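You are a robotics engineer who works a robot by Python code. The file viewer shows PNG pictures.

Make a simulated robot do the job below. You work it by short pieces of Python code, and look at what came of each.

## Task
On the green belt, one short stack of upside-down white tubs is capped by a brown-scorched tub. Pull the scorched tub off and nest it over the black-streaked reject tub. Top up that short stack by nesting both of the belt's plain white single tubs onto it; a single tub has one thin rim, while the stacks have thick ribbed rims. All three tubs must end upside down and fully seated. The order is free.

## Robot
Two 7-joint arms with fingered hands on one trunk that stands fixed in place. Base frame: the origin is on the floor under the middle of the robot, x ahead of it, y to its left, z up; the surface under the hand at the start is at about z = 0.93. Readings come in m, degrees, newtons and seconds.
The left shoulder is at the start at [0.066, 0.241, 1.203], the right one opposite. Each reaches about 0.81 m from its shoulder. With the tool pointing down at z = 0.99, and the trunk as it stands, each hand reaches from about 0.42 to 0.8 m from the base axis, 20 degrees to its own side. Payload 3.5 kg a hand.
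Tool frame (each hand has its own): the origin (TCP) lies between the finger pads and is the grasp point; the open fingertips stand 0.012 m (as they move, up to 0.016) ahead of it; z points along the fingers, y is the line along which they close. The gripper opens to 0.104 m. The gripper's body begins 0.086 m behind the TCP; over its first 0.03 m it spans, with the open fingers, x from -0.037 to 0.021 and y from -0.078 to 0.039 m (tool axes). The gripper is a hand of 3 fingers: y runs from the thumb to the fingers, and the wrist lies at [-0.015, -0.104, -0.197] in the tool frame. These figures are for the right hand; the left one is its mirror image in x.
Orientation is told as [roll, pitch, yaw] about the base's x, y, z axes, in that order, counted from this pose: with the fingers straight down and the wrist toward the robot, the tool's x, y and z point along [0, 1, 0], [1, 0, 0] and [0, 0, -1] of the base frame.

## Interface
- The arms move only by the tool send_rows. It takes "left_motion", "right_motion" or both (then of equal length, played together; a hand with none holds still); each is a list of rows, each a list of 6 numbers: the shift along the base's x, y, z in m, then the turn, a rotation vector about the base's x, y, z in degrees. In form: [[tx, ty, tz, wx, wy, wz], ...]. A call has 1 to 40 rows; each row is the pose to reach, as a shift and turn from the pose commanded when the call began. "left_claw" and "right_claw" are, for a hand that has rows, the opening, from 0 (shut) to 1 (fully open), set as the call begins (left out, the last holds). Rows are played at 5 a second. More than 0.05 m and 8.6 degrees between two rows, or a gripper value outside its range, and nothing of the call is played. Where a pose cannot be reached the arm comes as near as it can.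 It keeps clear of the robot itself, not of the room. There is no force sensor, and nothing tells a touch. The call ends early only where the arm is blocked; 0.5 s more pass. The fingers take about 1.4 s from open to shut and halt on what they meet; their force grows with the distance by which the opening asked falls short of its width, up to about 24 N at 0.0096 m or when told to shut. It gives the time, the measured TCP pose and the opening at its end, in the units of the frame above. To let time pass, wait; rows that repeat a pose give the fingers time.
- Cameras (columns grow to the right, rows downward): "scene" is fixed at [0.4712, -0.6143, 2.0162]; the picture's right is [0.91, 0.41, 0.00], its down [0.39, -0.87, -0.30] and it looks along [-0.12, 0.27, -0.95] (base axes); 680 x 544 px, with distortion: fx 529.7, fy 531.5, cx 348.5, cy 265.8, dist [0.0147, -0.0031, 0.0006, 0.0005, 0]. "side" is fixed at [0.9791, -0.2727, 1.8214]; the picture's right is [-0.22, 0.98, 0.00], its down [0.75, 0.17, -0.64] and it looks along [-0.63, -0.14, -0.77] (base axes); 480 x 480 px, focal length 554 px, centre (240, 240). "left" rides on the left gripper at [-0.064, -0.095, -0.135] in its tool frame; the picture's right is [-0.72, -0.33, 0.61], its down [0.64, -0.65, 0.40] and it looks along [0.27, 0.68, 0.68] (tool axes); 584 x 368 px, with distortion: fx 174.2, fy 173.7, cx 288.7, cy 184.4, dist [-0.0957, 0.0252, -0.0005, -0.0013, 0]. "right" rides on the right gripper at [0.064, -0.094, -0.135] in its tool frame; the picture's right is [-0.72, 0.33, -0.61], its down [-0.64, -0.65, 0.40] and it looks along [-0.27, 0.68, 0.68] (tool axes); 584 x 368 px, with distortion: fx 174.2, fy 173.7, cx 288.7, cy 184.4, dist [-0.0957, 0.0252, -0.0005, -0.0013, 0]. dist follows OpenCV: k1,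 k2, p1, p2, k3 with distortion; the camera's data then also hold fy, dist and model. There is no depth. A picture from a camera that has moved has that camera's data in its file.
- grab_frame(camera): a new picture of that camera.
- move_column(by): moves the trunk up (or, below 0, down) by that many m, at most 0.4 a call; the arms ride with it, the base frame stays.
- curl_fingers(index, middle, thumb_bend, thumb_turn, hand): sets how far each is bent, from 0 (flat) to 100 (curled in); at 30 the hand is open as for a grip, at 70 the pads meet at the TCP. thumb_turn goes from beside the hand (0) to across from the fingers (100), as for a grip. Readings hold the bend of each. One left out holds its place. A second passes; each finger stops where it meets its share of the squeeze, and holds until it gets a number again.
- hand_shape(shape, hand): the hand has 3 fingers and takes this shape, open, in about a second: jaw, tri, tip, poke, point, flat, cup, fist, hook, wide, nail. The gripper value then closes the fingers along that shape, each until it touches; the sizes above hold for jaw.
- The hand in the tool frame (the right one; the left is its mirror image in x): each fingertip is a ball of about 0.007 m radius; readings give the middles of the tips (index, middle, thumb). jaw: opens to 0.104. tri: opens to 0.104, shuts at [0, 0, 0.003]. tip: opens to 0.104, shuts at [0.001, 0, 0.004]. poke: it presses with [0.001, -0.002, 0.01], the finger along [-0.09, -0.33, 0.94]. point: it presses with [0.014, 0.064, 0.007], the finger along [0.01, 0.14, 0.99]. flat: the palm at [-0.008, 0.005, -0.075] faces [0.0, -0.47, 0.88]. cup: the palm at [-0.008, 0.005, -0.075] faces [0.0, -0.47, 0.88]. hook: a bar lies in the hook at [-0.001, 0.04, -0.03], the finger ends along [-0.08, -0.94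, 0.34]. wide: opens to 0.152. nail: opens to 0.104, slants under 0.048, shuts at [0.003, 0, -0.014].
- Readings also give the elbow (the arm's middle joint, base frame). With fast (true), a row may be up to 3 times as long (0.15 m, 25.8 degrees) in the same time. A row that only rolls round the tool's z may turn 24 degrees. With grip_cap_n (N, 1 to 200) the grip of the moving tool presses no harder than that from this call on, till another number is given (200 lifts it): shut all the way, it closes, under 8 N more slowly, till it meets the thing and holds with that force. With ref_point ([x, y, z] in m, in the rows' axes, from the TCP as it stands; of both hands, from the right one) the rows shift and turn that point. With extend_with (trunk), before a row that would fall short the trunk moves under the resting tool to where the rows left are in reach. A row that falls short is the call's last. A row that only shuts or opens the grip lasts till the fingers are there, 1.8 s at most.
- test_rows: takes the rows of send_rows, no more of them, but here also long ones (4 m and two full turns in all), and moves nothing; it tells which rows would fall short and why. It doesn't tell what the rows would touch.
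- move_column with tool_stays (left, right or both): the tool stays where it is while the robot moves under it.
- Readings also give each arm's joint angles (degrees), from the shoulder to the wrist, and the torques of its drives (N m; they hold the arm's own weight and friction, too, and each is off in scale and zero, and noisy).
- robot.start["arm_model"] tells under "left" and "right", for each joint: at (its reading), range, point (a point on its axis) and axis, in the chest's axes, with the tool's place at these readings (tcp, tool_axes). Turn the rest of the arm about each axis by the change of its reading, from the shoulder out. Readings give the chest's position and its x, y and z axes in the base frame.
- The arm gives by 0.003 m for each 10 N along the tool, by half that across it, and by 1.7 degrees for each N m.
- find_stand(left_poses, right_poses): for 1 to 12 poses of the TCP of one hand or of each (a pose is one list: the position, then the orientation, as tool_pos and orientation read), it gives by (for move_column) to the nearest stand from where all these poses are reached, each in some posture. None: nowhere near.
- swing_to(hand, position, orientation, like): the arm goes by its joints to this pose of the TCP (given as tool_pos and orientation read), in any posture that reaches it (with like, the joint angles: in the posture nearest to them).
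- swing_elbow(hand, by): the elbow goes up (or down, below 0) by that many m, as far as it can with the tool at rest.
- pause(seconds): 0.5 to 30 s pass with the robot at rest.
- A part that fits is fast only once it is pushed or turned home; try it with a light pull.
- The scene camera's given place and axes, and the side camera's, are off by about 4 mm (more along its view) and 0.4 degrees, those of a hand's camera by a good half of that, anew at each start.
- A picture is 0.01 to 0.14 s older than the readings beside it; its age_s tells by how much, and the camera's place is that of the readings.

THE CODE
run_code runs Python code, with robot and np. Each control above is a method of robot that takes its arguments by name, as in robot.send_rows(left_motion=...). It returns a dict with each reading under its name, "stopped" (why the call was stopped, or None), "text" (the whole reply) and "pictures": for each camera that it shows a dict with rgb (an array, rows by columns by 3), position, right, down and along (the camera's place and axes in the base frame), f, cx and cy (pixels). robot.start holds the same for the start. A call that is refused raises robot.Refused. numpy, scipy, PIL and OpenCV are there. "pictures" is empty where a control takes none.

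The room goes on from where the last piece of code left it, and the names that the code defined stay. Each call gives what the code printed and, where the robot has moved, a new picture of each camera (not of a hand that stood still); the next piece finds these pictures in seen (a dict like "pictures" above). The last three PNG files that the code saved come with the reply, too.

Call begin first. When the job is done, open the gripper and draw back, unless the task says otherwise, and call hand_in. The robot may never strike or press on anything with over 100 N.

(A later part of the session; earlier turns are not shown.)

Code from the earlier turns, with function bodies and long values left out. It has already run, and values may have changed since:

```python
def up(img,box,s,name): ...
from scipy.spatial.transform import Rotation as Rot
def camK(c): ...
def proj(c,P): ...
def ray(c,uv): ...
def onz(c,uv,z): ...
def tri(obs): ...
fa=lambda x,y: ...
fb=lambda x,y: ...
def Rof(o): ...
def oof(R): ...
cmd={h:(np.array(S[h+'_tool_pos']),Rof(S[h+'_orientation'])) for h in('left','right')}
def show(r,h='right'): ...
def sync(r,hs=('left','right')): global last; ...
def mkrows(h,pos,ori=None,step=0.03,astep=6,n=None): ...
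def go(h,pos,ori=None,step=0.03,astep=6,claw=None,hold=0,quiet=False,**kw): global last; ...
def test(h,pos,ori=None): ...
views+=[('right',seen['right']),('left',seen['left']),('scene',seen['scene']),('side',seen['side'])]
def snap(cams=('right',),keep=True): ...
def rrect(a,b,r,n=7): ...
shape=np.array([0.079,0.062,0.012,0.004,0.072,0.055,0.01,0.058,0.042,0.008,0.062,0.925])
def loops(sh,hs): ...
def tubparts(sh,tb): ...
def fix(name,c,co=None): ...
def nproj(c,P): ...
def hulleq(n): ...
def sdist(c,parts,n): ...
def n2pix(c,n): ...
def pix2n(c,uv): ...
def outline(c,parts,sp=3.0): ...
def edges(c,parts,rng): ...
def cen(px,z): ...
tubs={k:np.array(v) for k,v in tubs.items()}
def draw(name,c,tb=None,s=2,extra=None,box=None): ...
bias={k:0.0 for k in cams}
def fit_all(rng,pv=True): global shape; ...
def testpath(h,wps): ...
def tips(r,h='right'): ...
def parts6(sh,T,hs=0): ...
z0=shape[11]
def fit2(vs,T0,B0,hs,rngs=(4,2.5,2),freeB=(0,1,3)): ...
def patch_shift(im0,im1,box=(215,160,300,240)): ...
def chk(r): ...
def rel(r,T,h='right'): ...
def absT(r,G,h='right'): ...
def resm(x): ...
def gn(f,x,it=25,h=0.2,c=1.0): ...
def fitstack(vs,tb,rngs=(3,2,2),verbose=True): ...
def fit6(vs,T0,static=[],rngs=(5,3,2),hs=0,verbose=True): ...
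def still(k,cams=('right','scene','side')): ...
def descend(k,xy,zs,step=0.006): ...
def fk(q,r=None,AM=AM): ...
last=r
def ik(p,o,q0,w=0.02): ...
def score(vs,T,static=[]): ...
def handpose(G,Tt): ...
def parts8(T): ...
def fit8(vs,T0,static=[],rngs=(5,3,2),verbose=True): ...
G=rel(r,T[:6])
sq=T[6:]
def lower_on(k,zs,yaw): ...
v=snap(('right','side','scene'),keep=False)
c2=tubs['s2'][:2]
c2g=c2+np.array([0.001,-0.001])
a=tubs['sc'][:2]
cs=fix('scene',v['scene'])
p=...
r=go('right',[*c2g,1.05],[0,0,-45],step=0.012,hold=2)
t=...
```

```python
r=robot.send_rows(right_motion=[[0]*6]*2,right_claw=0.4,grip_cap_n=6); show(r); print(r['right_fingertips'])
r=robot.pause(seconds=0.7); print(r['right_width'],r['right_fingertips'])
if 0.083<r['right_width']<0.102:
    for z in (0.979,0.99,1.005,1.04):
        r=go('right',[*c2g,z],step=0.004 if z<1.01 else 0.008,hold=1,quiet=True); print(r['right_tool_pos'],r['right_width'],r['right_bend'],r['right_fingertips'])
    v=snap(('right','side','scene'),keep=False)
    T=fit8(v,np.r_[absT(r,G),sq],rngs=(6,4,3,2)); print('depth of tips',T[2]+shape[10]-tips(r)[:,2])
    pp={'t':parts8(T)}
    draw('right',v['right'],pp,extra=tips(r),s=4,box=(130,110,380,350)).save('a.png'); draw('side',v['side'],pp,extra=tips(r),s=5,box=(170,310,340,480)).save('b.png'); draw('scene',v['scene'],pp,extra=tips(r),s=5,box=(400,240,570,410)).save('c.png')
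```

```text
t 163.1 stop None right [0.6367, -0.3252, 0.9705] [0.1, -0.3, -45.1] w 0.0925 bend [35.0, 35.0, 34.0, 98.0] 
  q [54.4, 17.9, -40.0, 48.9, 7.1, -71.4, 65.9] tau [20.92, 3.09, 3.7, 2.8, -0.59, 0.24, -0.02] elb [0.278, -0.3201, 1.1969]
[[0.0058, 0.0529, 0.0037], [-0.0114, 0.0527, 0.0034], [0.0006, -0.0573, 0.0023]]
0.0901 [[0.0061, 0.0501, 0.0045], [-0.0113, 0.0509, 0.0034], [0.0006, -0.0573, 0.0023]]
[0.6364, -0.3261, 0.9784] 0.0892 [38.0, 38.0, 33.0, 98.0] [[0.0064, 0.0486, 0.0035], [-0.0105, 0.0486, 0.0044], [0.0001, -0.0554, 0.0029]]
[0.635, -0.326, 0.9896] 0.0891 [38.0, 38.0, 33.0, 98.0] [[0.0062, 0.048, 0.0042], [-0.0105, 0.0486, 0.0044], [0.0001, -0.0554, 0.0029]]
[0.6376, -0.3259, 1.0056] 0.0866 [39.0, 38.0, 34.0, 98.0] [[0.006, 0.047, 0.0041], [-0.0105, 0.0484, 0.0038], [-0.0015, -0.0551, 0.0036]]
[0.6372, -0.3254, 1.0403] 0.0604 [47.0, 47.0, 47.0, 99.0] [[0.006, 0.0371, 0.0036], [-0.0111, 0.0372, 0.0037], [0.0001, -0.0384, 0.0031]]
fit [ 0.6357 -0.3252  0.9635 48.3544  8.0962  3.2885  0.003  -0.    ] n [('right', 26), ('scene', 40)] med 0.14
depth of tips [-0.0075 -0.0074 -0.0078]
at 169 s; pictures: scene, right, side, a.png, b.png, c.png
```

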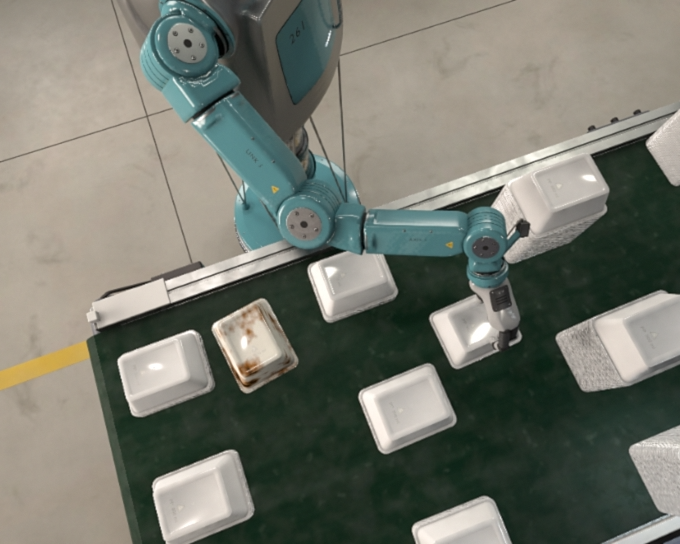

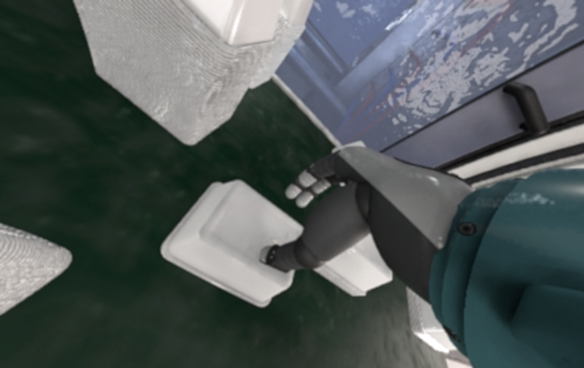

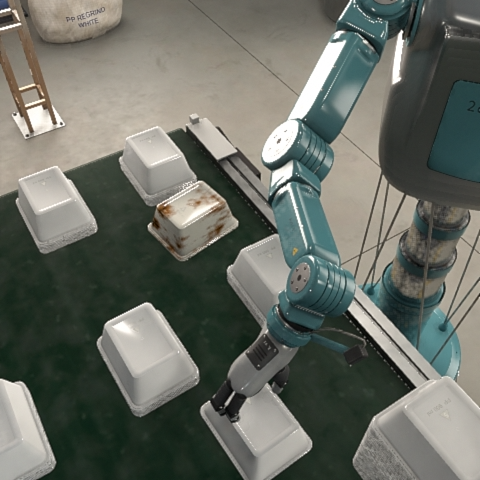

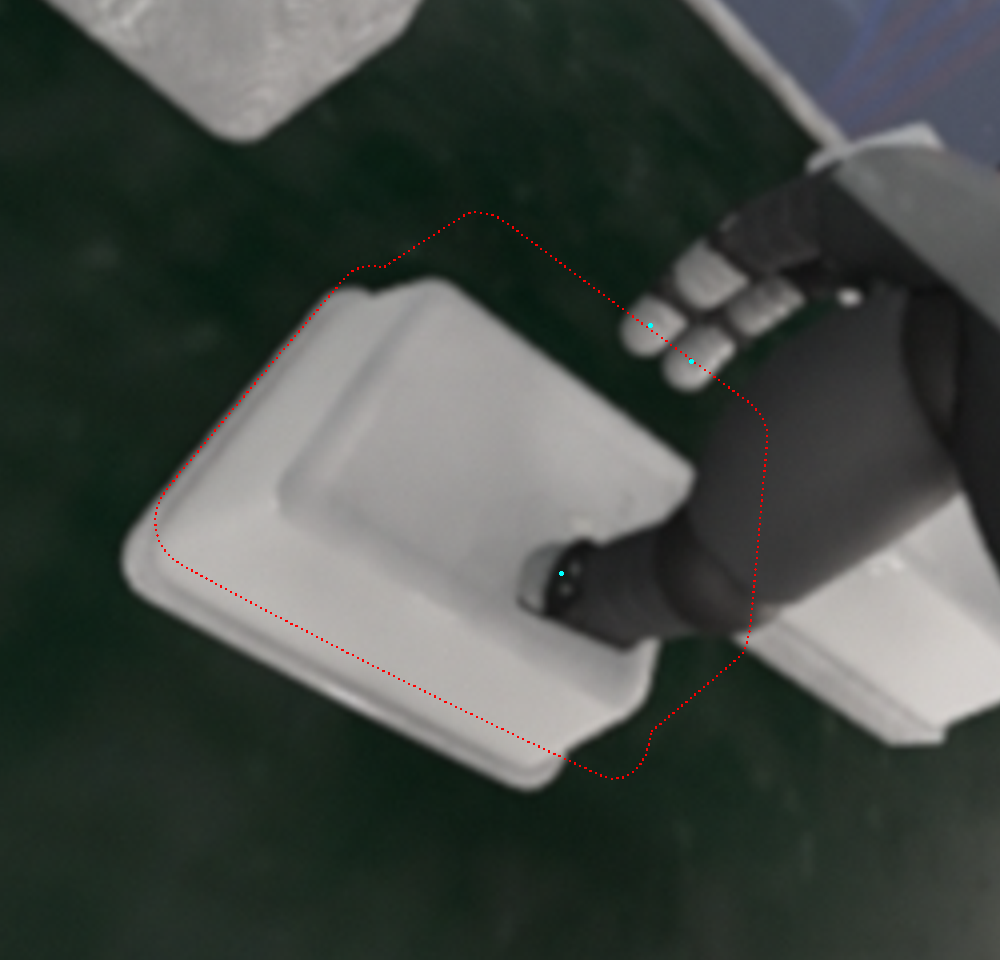

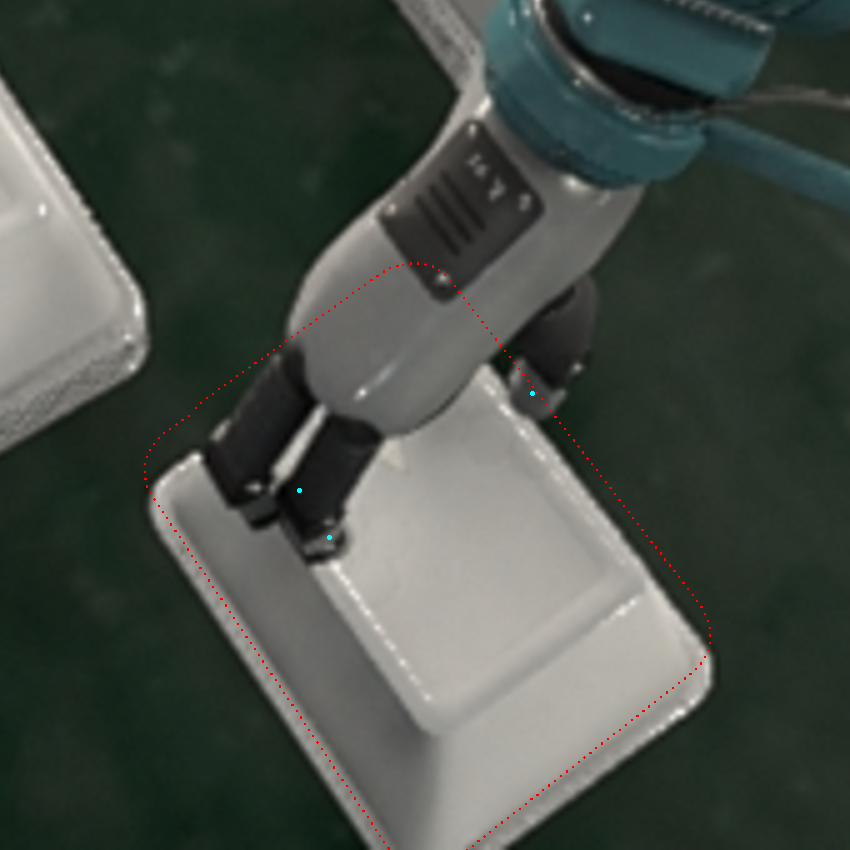

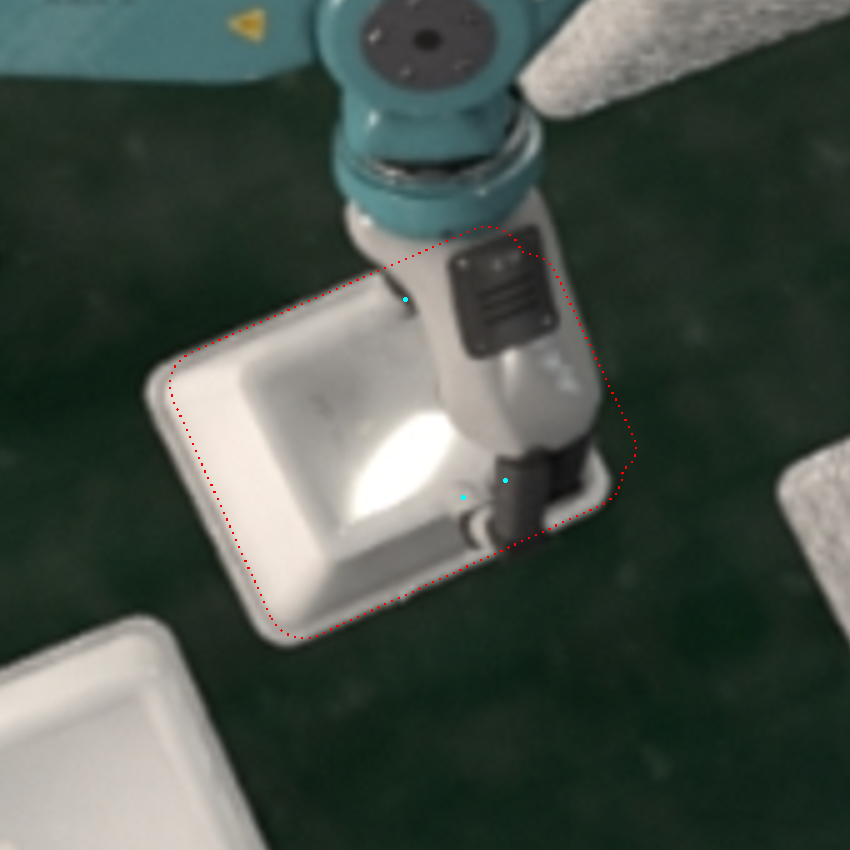

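```python
r=go('right',[*c2g,1.06],step=0.01,claw=0.8,hold=4)
v=snap(('right','side','scene'),keep=False)
old=tubs['s2'].copy()
tubs['s2']=fitstack(v,[0.634,-0.325,48,0],rngs=(6,4,3,2)); print(tubs['s2']-old)
print(fit8(v,[*tubs['s2'][:2],z0,tubs['s2'][2],0,0,0,0],rngs=(3,2)))
draw('right',v['right'],extra=tips(r),s=3,box=(100,50,400,368)).save('a.png')
```

```text
t 170.3 stop None right [0.6347, -0.3264, 1.0592] [-0.1, -0.2, -45.0] w 0.1176 bend [24.0, 25.0, 0.0, 99.0] 
  q [58.6, 22.2, -38.8, 61.8, 11.2, -85.4, 62.6] tau [22.23, 1.53, 4.37, 3.6, -0.61, 0.26, 0.05] elb [0.2848, -0.3373, 1.2158]
stack [ 0.6338 -0.3247 47.5197 -0.0022] [('right', 110), ('side', 66), ('scene', 58)] med 0.32
[-0.0019  0.0005  2.5295 -0.0022]
fit [ 0.6332 -0.3239  0.9311 47.5983 -0.1032  0.9959  0.0011  0.0012] n [('right', 111), ('side', 65), ('scene', 57)] med 0.16
[ 0.6332 -0.3239  0.9311 47.5983 -0.1032  0.9959  0.0011  0.0012]
at 170 s; pictures: scene, right, side, a.png
```

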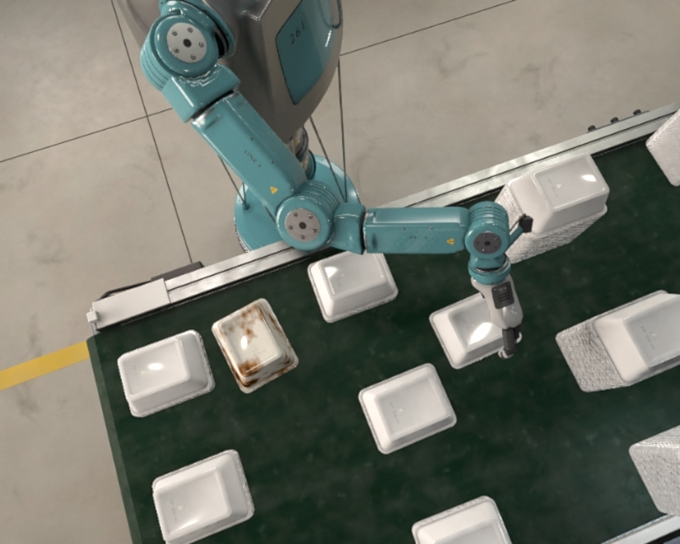

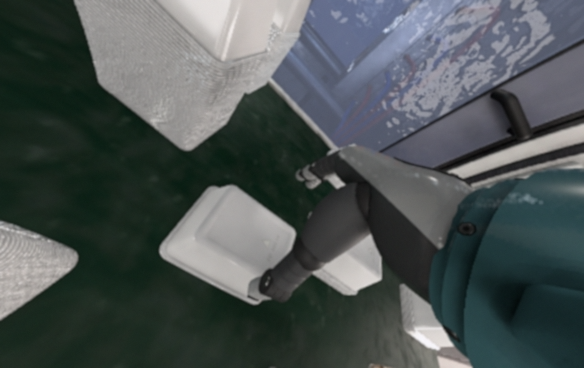

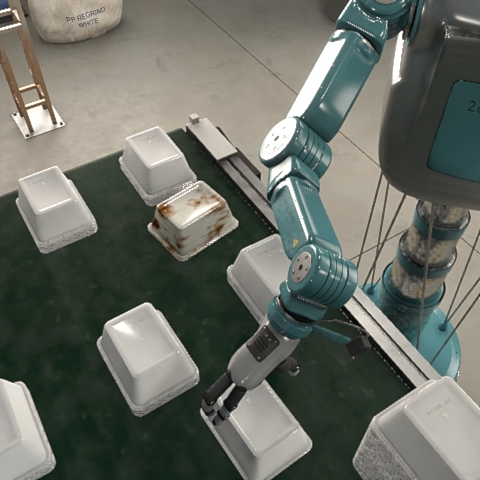

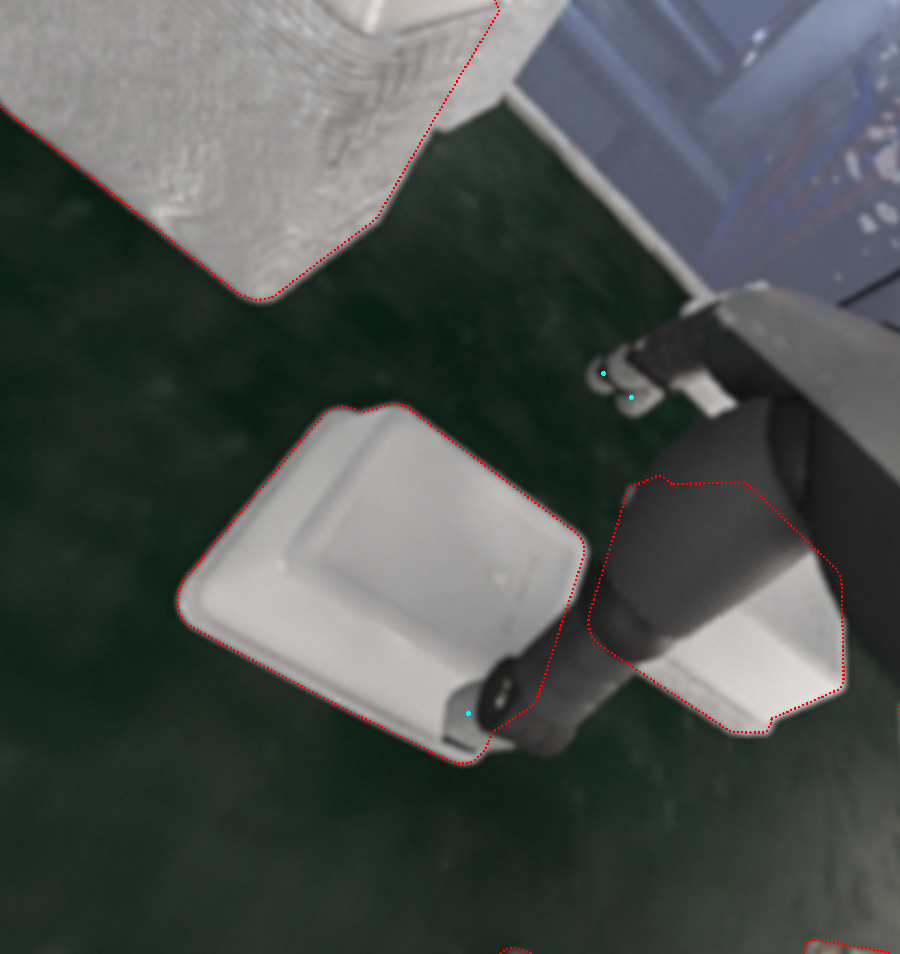

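```python
tubs['s2']=np.array([0.6334,-0.3242,47.6,0.0])
G1=G
p,o=handpose(G1,[*tubs['s2'][:2],z0,47.6,0,0]); print(p,o)
o=np.array([0,-5,-42.4]); o=oof(Rot.from_euler('z',47.6,degrees=True).as_matrix()@Rot.from_euler('x',-5,degrees=True).as_matrix()@Rot.from_euler('z',-47.6,degrees=True).as_matrix()@Rof([0,0,-42.4])); print(o)
c2g=tubs['s2'][:2]+0.001*np.array([0.74,-0.674])
cam=np.array([*c2g,0.974])+Rof(o)@np.array([0.064,-0.094,-0.135]); t=tubs['T1']; d=cam[:2]-t[:2]; l=np.array([d@[0.71,0.704],d@[-0.704,0.71]]); print('cam gap',np.linalg.norm(np.maximum(np.abs(l)-[0.08,0.063],0)))
r=go('right',[*c2g,1.04],o,step=0.01,astep=2,hold=1)
ok=descend('s2',c2g,[1.02,1.006,0.994,0.984,0.974]); print(ok)
if ok:
    r=robot.send_rows(right_motion=[[0]*6]*2,right_claw=0.4,grip_cap_n=8); show(r); print(r['right_fingertips'])
    r=robot.pause(seconds=0.7); print(r['right_width'],r['right_fingertips'])
    T=np.array([*tubs['s2'][:2],z0,47.6,0,0,0.002,0.002])
    for z in (0.974,0.981,0.988,0.996):
        r=go('right',[*c2g,z],step=0.0035,hold=1,quiet=True); print(r['right_tool_pos'],r['right_width'],r['right_bend'],r['right_fingertips'])
        v=snap(('right','side','scene'),keep=False)
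        T[2]+=0.003*(z>0.975); T=fit8(v,T,rngs=(5,3,2)); print('   rel',rel(r,T[:6])[0])
```

```text
[ 0.6341 -0.327   0.981 ] [  0.3527  -5.0953 -42.9896]
[  0.   -5.  -42.4]
cam gap 0.06486146914376946
t 171.3 stop None right [0.634, -0.3249, 1.0417] [0.1, -4.9, -42.5] w 0.1176 bend [24.0, 25.0, 0.0, 99.0] 
  q [54.3, 23.6, -40.6, 66.3, 7.6, -81.7, 64.9] tau [21.01, 1.99, 4.88, 3.38, -0.8, 0.31, 0.11] elb [0.2713, -0.3417, 1.2005]
  still s2 True [('right', 119, 147, 1.29), ('scene', 60, 88, 0.71), ('side', 68, 112, 0.98)]
1.02 [ 0.0008  0.001  -0.0004] [0.1, -4.7, -42.3] [21.88, 2.13, 4.56, 3.92, -0.77, 0.28, 0.08]
  still s2 True [('right', 128, 157, 1.2), ('scene', 67, 88, 0.75), ('side', 74, 112, 0.98)]
1.006 [0.0013 0.0006 0.0025] [0.1, -4.7, -42.6] [20.34, 2.07, 4.69, 3.53, -0.72, 0.24, 0.05]
  still s2 True [('right', 139, 162, 0.9), ('scene', 69, 88, 0.72), ('side', 74, 112, 0.98)]
0.994 [ 0.0007  0.0008 -0.0003] [0.1, -4.6, -42.6] [20.73, 2.21, 4.41, 3.69, -0.76, 0.29, 0.12]
  still s2 False [('right', 143, 169, 2.36), ('scene', 70, 88, 0.69), ('side', 73, 112, 0.98)]
MOVED
False
at 174 s; pictures: scene, right, side
```

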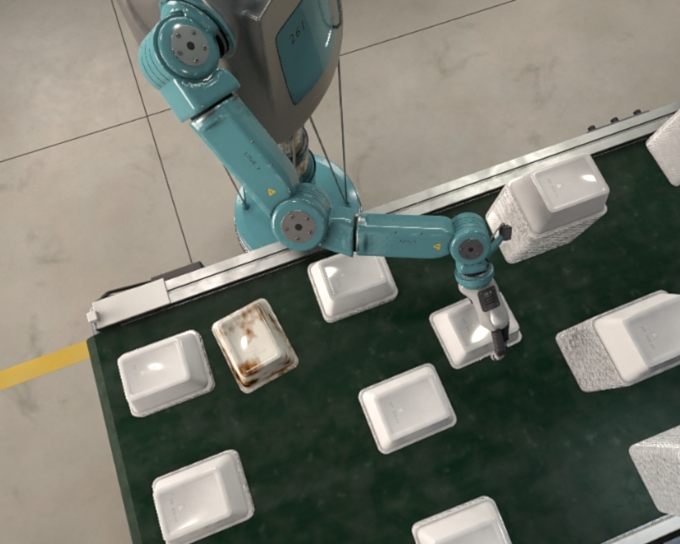

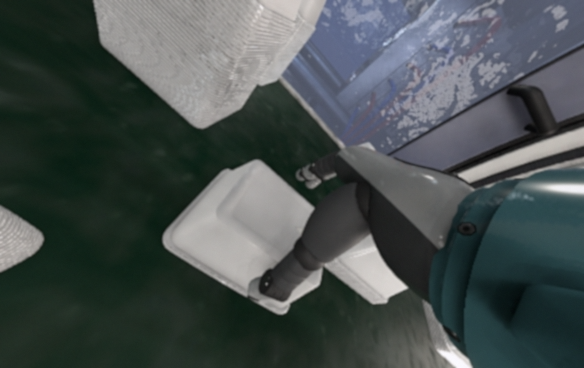

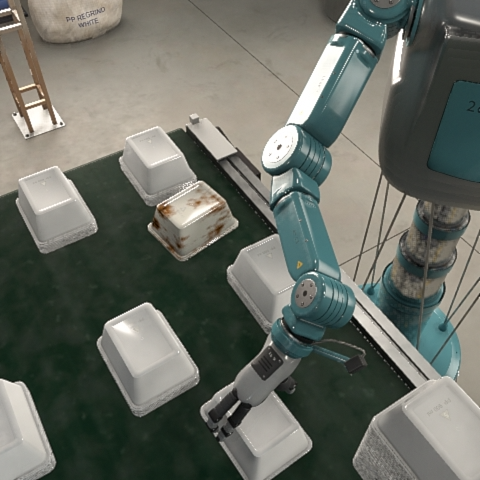

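```python
v=snap(('right','side','scene'),keep=False)
T=fit8(v,[*tubs['s2'][:2],z0,47.6,0,0,0.001,0.001],rngs=(4,3,2))
T=fit8({k:v[k] for k in('side','scene')},T,rngs=(3,2))
pp={'t':parts8(T)}; r=last
draw('right',v['right'],pp,extra=tips(r),s=4,box=(130,110,380,350)).save('a.png'); draw('side',v['side'],{'s':tubs['s2']},extra=tips(r),s=5,box=(170,310,340,480)).save('b.png'); draw('scene',v['scene'],{'s':tubs['s2']},extra=tips(r),s=5,box=(400,240,570,410)).save('c.png')
```

```text
fit [ 0.6341 -0.3234  0.9314 47.7262  0.8904 -0.0596  0.0015  0.0003] n [('right', 142), ('side', 75), ('scene', 69)] med 0.12
fit [ 0.6339 -0.3231  0.9301 47.7312 -0.1806  0.1005  0.0011  0.0011] n [('side', 73), ('scene', 68)] med 0.06
at 174 s; pictures: a.png, b.png, c.png
```

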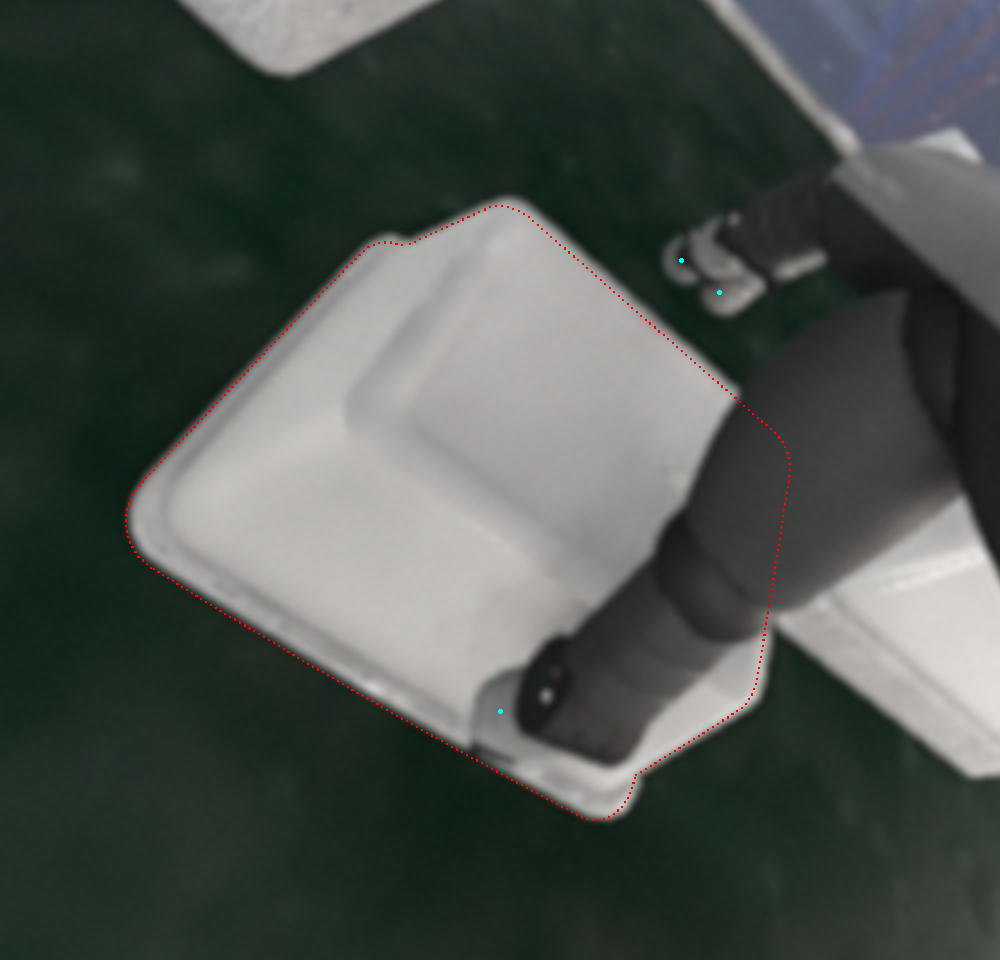

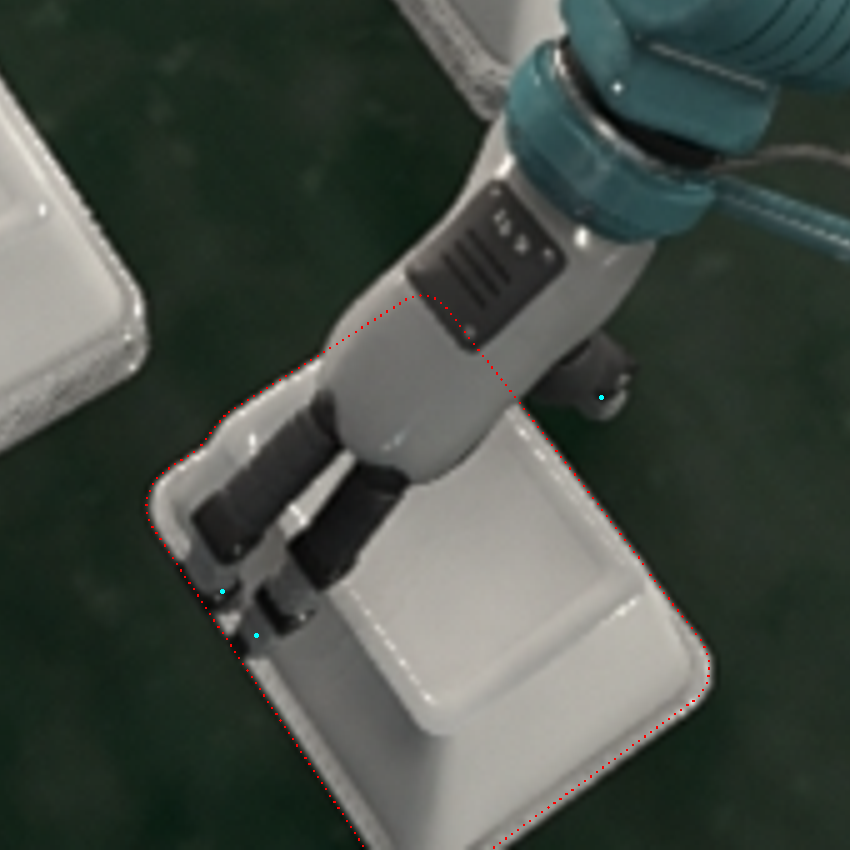

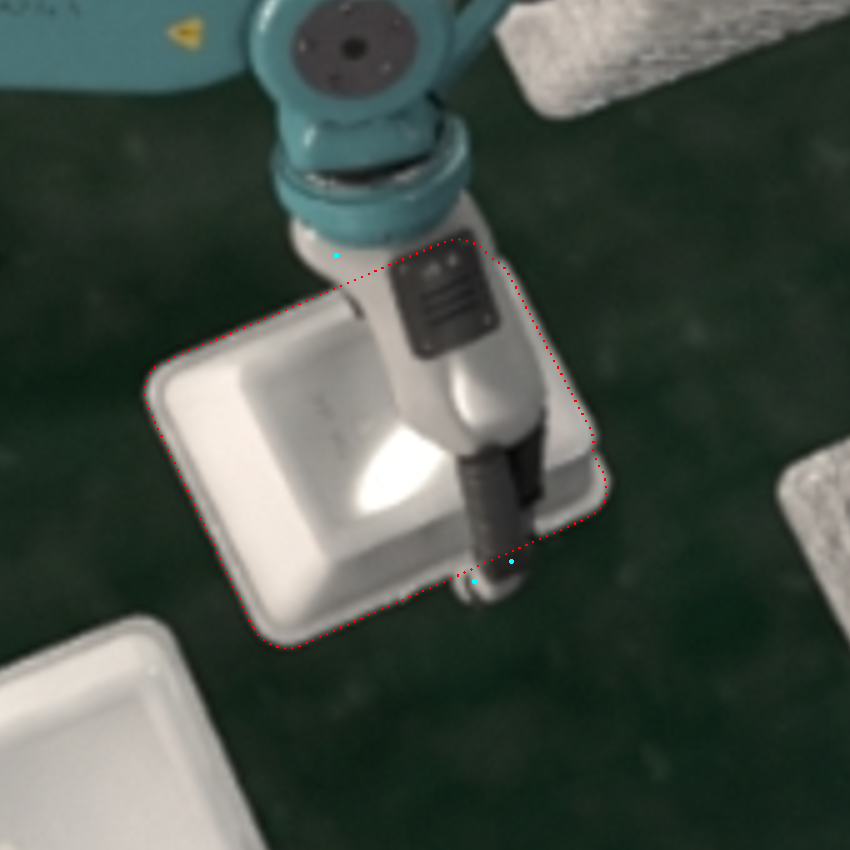

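```python
tubs['s2']=np.array([0.6339,-0.3231,47.7,0.0])
c2g=tubs['s2'][:2]+0.001*np.array([0.74,-0.674])
for z in (0.984,0.974):
    r=go('right',[*c2g,z],step=0.005,hold=1,quiet=True); err=np.array(r['right_tool_pos'])-[*c2g,z]; print(err)
    assert np.linalg.norm(err)<0.004
r=robot.send_rows(right_motion=[[0]*6]*2,right_claw=0.4,grip_cap_n=8); show(r); print(r['right_fingertips'])
r=robot.pause(seconds=0.7); print(r['right_width'],r['right_fingertips'])
T=np.array([*tubs['s2'][:2],z0,47.6,0,0,0.002,0.002])
for z in (0.974,0.981,0.988,0.996):
    r=go('right',[*c2g,z],step=0.0035,hold=1,quiet=True); print(r['right_tool_pos'],r['right_width'],r['right_bend'],r['right_fingertips'])
    v=snap(('right','side','scene'),keep=False)
    T[2]+=0.003*(z>0.975); T=fit8(v,T,rngs=(5,3,2)); print('   rel',rel(r,T[:6])[0])
pp={'t':parts8(T)}
draw('right',v['right'],pp,extra=tips(r),s=4,box=(130,110,380,350)).save('a.png')
```

```text
[-0.0009 -0.0006 -0.0012]
[ 0.0005 -0.0006 -0.0009]
t 177.4 stop None right [0.6349, -0.3255, 0.9758] [0.1, -4.7, -42.6] w 0.0921 bend [35.0, 38.0, 34.0, 98.0] 
  q [51.8, 20.9, -43.3, 56.4, 5.4, -71.5, 68.8] tau [19.55, 2.2, 4.04, 3.28, -0.24, -0.02, -0.08] elb [0.2657, -0.3309, 1.1879]
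[[0.0058, 0.0495, 0.0049], [-0.0108, 0.049, 0.0043], [0.0002, -0.0588, 0.001]]
0.0922 [[0.0068, 0.0486, 0.0056], [-0.0115, 0.0477, 0.0037], [0.0008, -0.0582, 0.0021]]
[0.6346, -0.3254, 0.9759] 0.0922 [35.0, 38.0, 34.0, 98.0] [[0.0061, 0.0489, 0.0052], [-0.0115, 0.0477, 0.0037], [0.0008, -0.0582, 0.0021]]
fit [ 0.6305 -0.3212  0.9307 47.6884 -0.291   0.689   0.0041  0.0028] n [('right', 142), ('side', 75), ('scene', 66)] med 0.22
   rel [ 0.0003 -0.0096  0.0446]
[0.6342, -0.3242, 0.9796] 0.0922 [35.0, 38.0, 34.0, 98.0] [[0.0061, 0.0489, 0.0052], [-0.0115, 0.0477, 0.0037], [0.0, -0.0558, 0.0021]]
fit [ 0.6327 -0.3225  0.9344 48.552  -2.3805  0.102   0.0042  0.0022] n [('right', 138), ('side', 75), ('scene', 68)] med 0.13
   rel [ 0.0004 -0.0062  0.0448]
[0.6351, -0.3229, 0.9888] 0.092 [35.0, 38.0, 34.0, 98.0] [[0.0059, 0.0487, 0.0061], [-0.0115, 0.0477, 0.0037], [0.0004, -0.0566, 0.003]]
fit [ 0.6341 -0.323   0.939  48.7334 -5.1938  0.3102  0.0035  0.0025] n [('right', 136), ('side', 81), ('scene', 71)] med 0.15
   rel [-0.0005 -0.0051  0.0495]
[0.6346, -0.3231, 0.9945] 0.092 [35.0, 38.0, 34.0, 98.0] [[0.0059, 0.0487, 0.0061], [-0.0115, 0.0477, 0.0037], [0.0004, -0.0566, 0.003]]
fit [ 0.6347 -0.3233  0.9473 48.9143 -4.9104 -0.0226  0.0035  0.0021] n [('right', 135), ('side', 75), ('scene', 70)] med 0.11
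   rel [ 0.    -0.004  0.047]
at 181 s; pictures: scene, right, side, a.png
```

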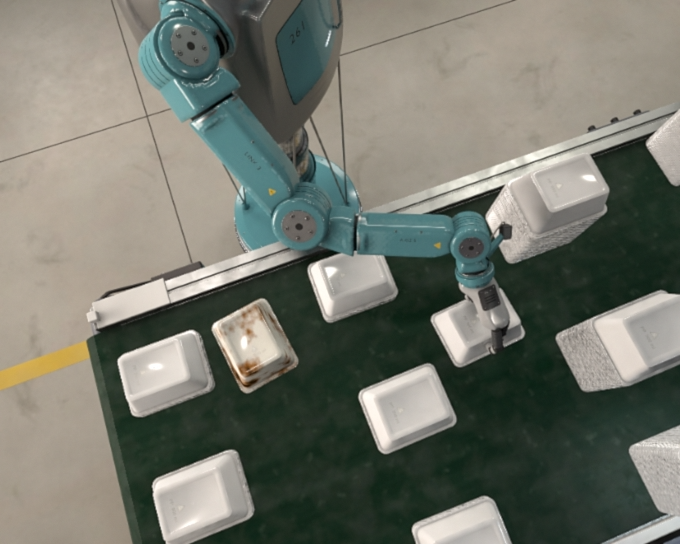

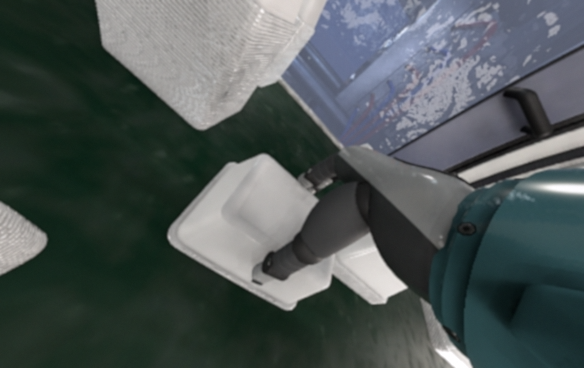

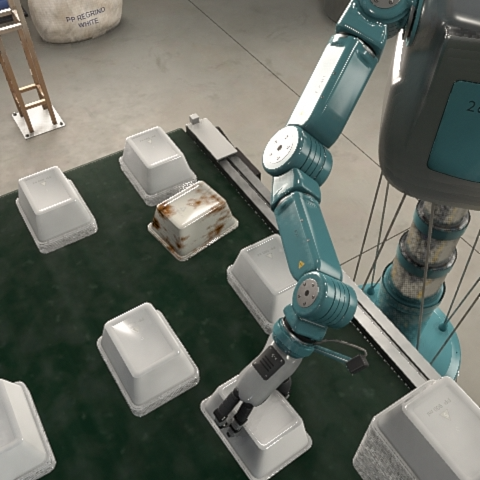

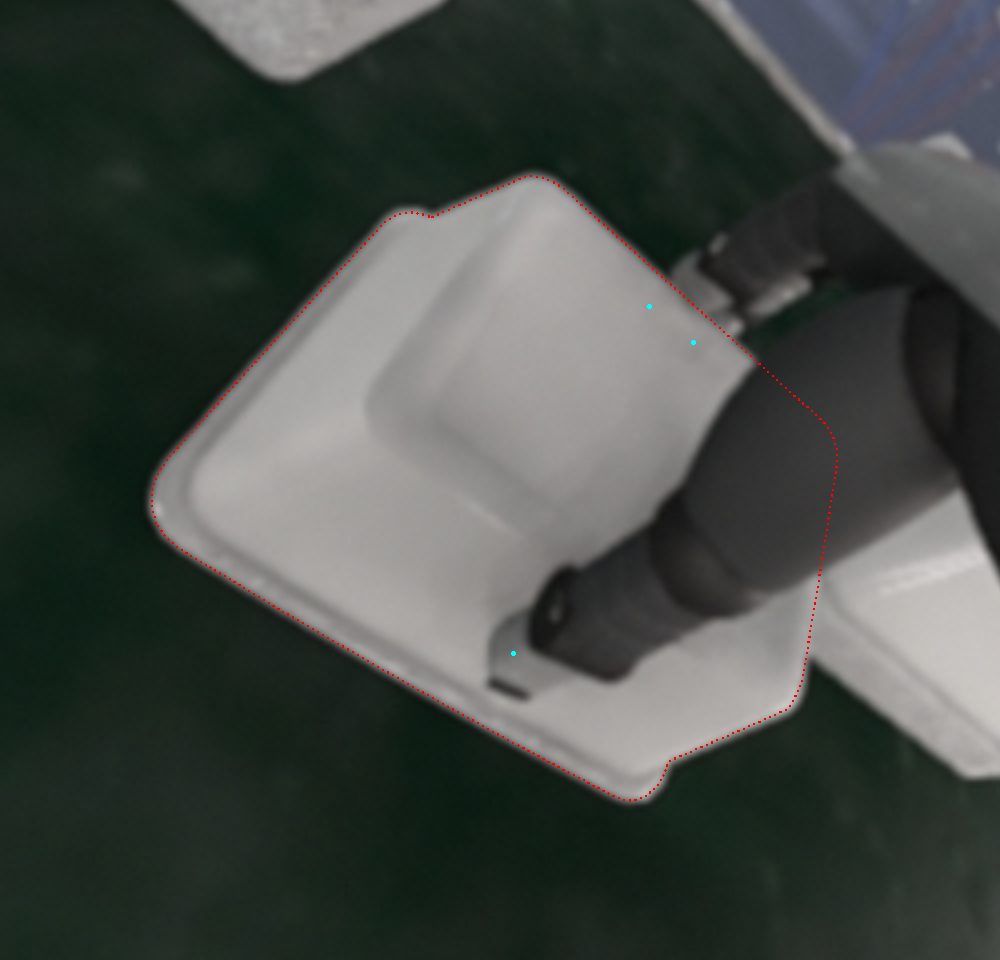

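```python
G=rel(r,T[:6]); sq=T[6:]
w0=r['right_width']
for tgt in ([0.634,-0.323,0.965,48,0,0],[0.60,-0.33,0.99,46,0,0],[0.57,-0.335,1.02,45,0,0],[0.55,-0.335,1.055,44.7,0,0]):
    p,o=handpose(G,tgt)
    r=go('right',p,o,step=0.006,astep=1.5,hold=2,quiet=True); print(r['right_tool_pos'],r['right_orientation'],r['right_width'],r['right_fingertips'])
    if r['right_width']<w0-0.003: print('SLIP'); break
    v=snap(('right','side','scene'),keep=False)
    T=fit8(v,np.r_[absT(r,G),sq],rngs=(3,2)); print('   rel',rel(r,T[:6])[0])
pp={'t':parts8(T)}
draw('right',v['right'],pp,extra=tips(r),s=4,box=(130,110,380,350)).save('a.png')
```

```text
[0.6364, -0.3261, 1.0127] [-0.1, -0.2, -43.4] 0.092 [[0.0059, 0.0487, 0.0061], [-0.0115, 0.0477, 0.0037], [0.0004, -0.0566, 0.003]]
fit [ 0.633  -0.3236  0.9646 47.8334 -0.2029  0.198   0.0039  0.0024] n [('right', 133), ('side', 79), ('scene', 70)] med 0.16
   rel [-0.0004 -0.0044  0.0481]
[0.6034, -0.3332, 1.038] [-0.4, -0.3, -45.4] 0.092 [[0.0059, 0.0487, 0.0061], [-0.0115, 0.0477, 0.0037], [0.0004, -0.0566, 0.003]]
fit [ 0.599  -0.3311  0.9896 45.7553  0.049   0.5817  0.0037  0.0019] n [('right', 133), ('side', 85), ('scene', 71)] med 0.16
   rel [-0.0013 -0.0049  0.0484]
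[0.5718, -0.3376, 1.0672] [-0.2, 0.0, -46.4] 0.0865 [[0.0066, 0.0454, 0.0036], [-0.0106, 0.0476, 0.0041], [-0.0004, -0.0524, 0.0027]]
SLIP
at 187 s; pictures: scene, right, side, a.png
```

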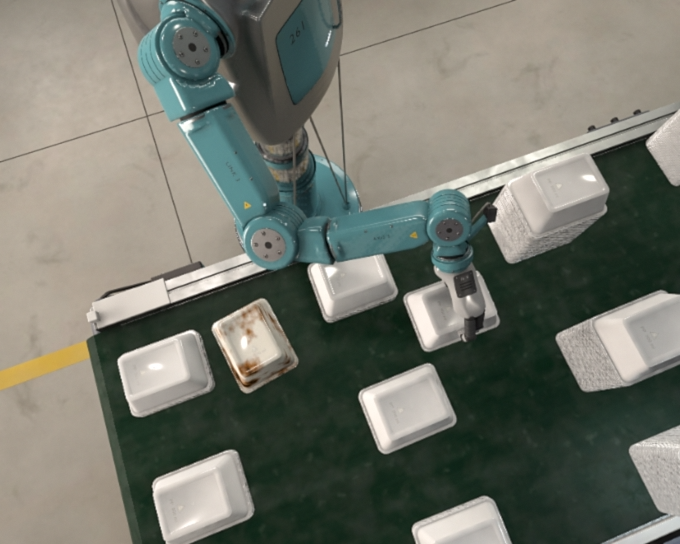

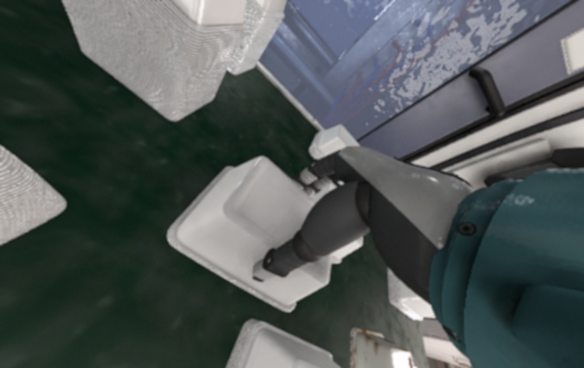

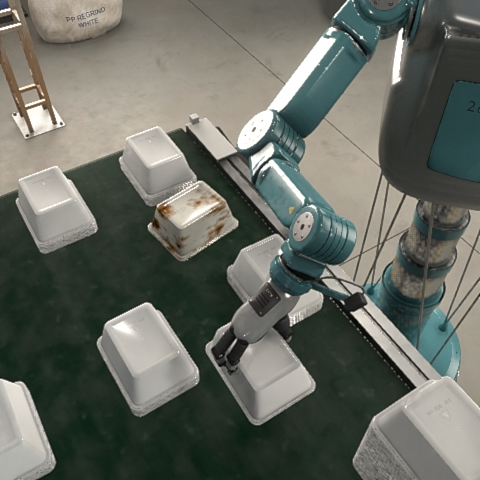

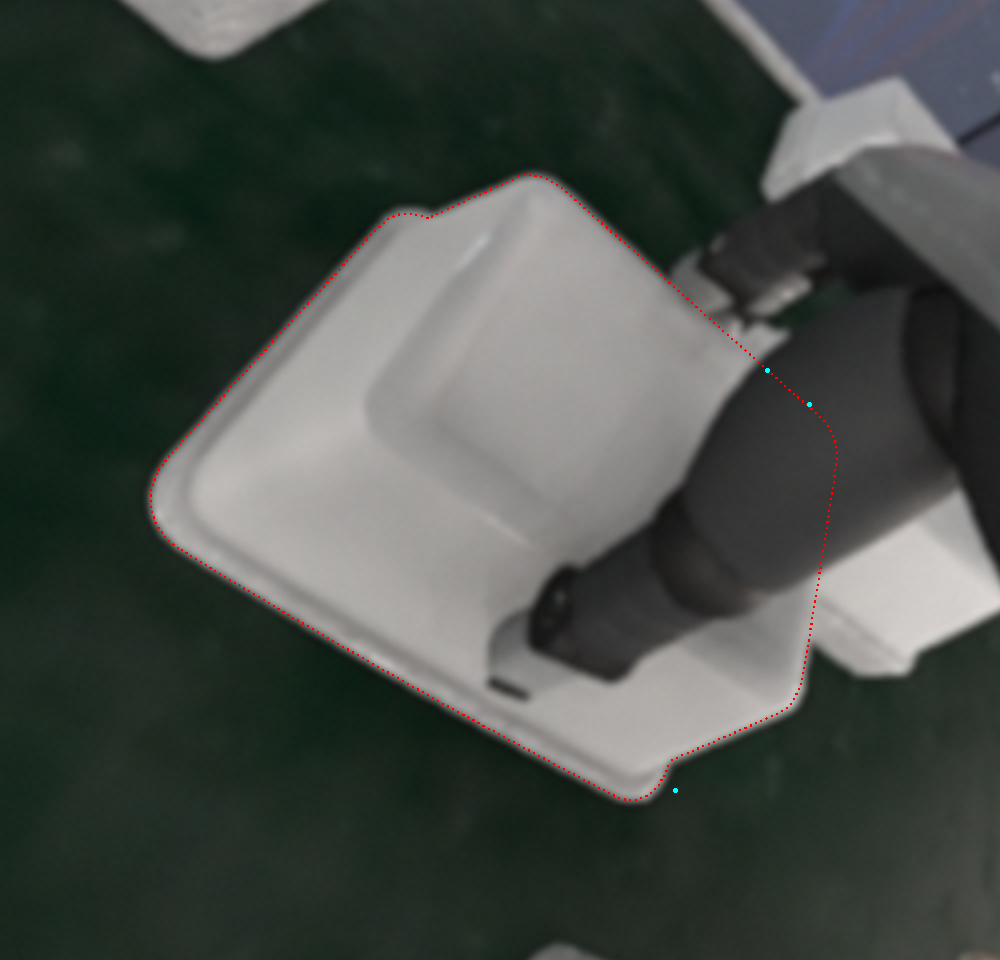

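```python
v=snap(('right','side','scene'),keep=False)
T0=np.r_[absT(r,G),sq]; T0[2]-=0.005
T=fit8(v,T0,rngs=(5,3,2)); print('   rel',rel(r,T[:6])[0]); print('depth of tips',T[2]+shape[10]-tips(r)[:,2]); show(r)
for i in range(2):
    r=robot.pause(seconds=1.0); c=robot.grab_frame(camera='right')['pictures']['right']
    print(r['clock'],r['right_width'],r['right_bend'],r['right_fingertips'],patch_shift(v['right']['rgb'],c['rgb'],(160,150,280,260)))
pp={'t':parts8(T)}
draw('right',v['right'],pp,extra=tips(r),s=4,box=(130,110,380,350)).save('a.png')
```

```text
fit [ 0.5676 -0.3337  1.014  44.2628  3.7784  0.5534  0.0039  0.0025] n [('right', 135), ('side', 86), ('scene', 74)] med 0.19
   rel [-0.0002 -0.0057  0.0532]
depth of tips [0.0163 0.0167 0.0153]
t 186.8 stop None right [0.5718, -0.3376, 1.0672] [-0.2, 0.0, -46.4] w 0.0865 bend [40.0, 39.0, 33.0, 98.0] 
  q [49.4, 31.8, -37.2, 85.1, 14.2, -96.7, 67.6] tau [19.79, 3.0, 5.56, 3.08, -0.65, 0.17, 0.01] elb [0.245, -0.3835, 1.1933]
187.8 0.085 [43.0, 42.0, 32.0, 99.0] [[0.006, 0.0407, 0.0055], [-0.0114, 0.0434, 0.0042], [-0.0014, -0.0474, 0.005]] [-11.81  17.52]
189.4 0.0621 [47.0, 47.0, 45.0, 99.0] [[0.0058, 0.0368, 0.005], [-0.0105, 0.037, 0.0038], [0.0001, -0.0386, 0.0037]] [-11.83  17.63]
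at 189 s; pictures: scene, right, side, a.png
```

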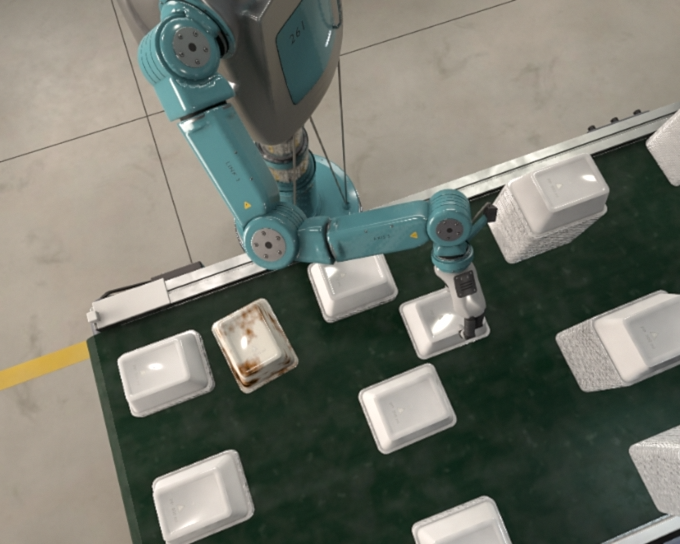

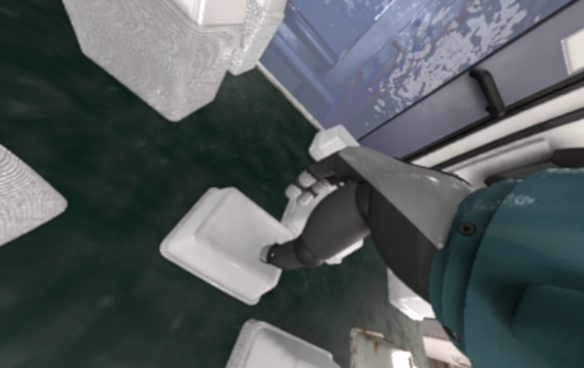

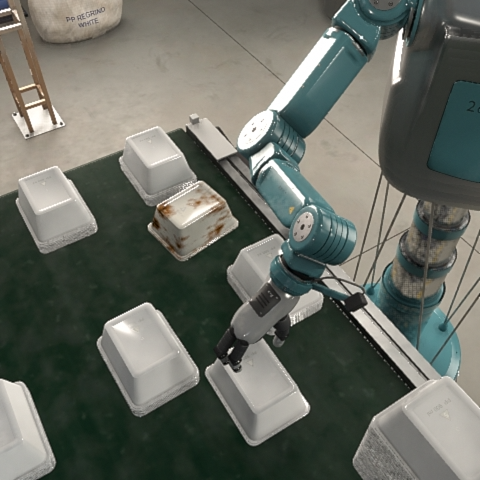

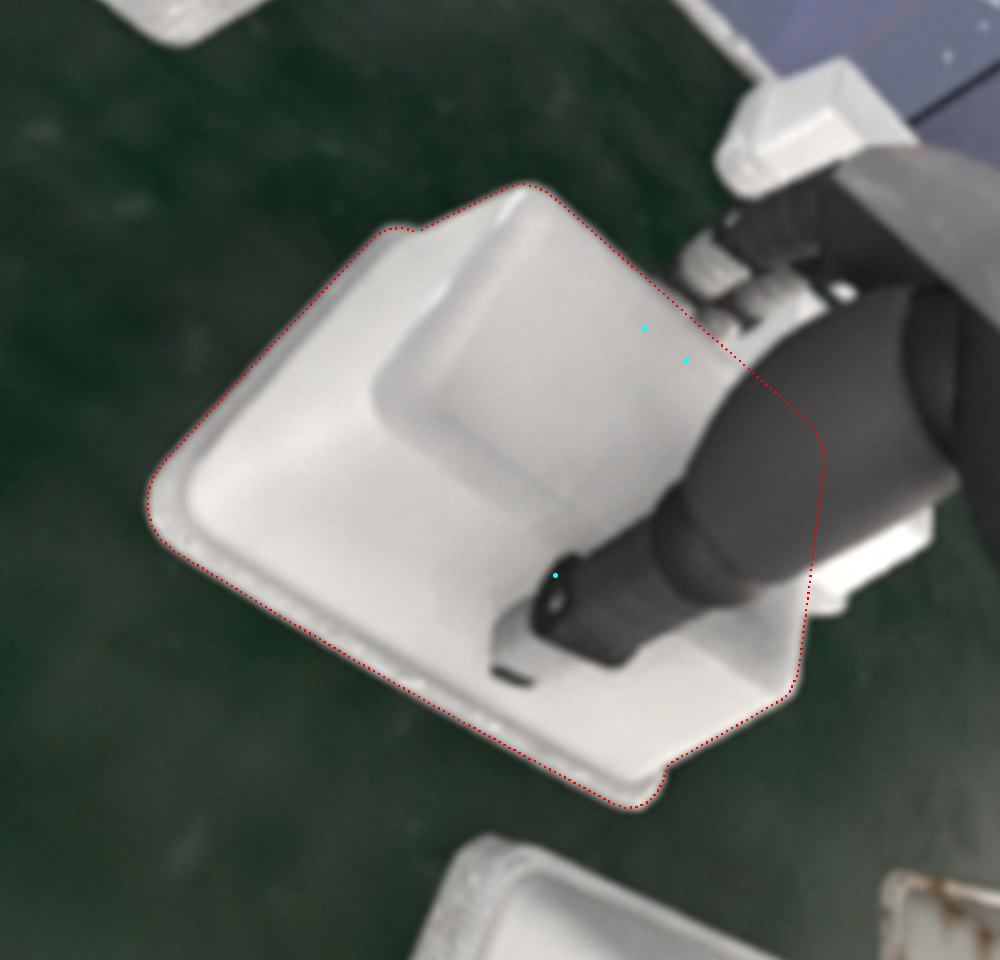

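```python
p=cmd['right'][0].copy()
r=go('right',p,claw=0.8,hold=3)
v=snap(('right','side','scene'),keep=False)
c=onz(fix('scene',v['scene']),[(445,322)],z0)[0]; print(c)
T=fit8(v,[c[0],c[1],z0,48,0,0,0.001,0.001],rngs=(8,5,3,2))
T=fit8({k:v[k] for k in('side','scene')},T,rngs=(3,2))
for k in ('sc','A','rej'): print(k,tubs[k]); fitstack(v,tubs[k])
pp={'t':parts8(T)}
draw('right',v['right'],pp,extra=tips(r),s=4,box=(130,110,380,350)).save('a.png'); draw('side',v['side'],pp,extra=tips(r),s=5,box=(170,290,340,460)).save('b.png')
```

```text
t 191.6 stop None right [0.5718, -0.3374, 1.0674] [-0.2, 0.0, -46.4] w 0.1175 bend [24.0, 25.0, 0.0, 98.0] 
  q [49.5, 31.8, -37.2, 85.0, 14.2, -96.7, 67.6] tau [19.15, 3.32, 5.62, 3.17, -0.67, 0.19, 0.07] elb [0.245, -0.3835, 1.1933]
[ 0.5742 -0.339   0.9303]
fit [ 0.5696 -0.335   0.9306 44.4299  0.1454  0.6458  0.0018  0.0014] n [('right', 102), ('side', 84), ('scene', 58)] med 0.13
fit [ 0.5698 -0.3345  0.9299 44.5599 -0.1987  0.3134  0.0016  0.0016] n [('side', 81), ('scene', 61)] med 0.07
sc [ 0.3641 -0.3439 44.6752  0.0276]
stack [ 0.3635 -0.3437 44.4882  0.0278] [('right', 54), ('side', 50), ('scene', 61)] med 0.14
A [ 0.5651 -0.5306 46.074   0.0237]
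stack [ 0.565  -0.5306 46.0769  0.0241] [('right', 35), ('side', 105), ('scene', 94)] med 0.10
rej [  0.2359  -0.5431 -35.9604   0.0037]
stack [  0.2352  -0.5436 -36.1253   0.004 ] [('side', 57), ('scene', 82)] med 0.13
at 192 s; pictures: scene, right, side, a.png, b.png
```

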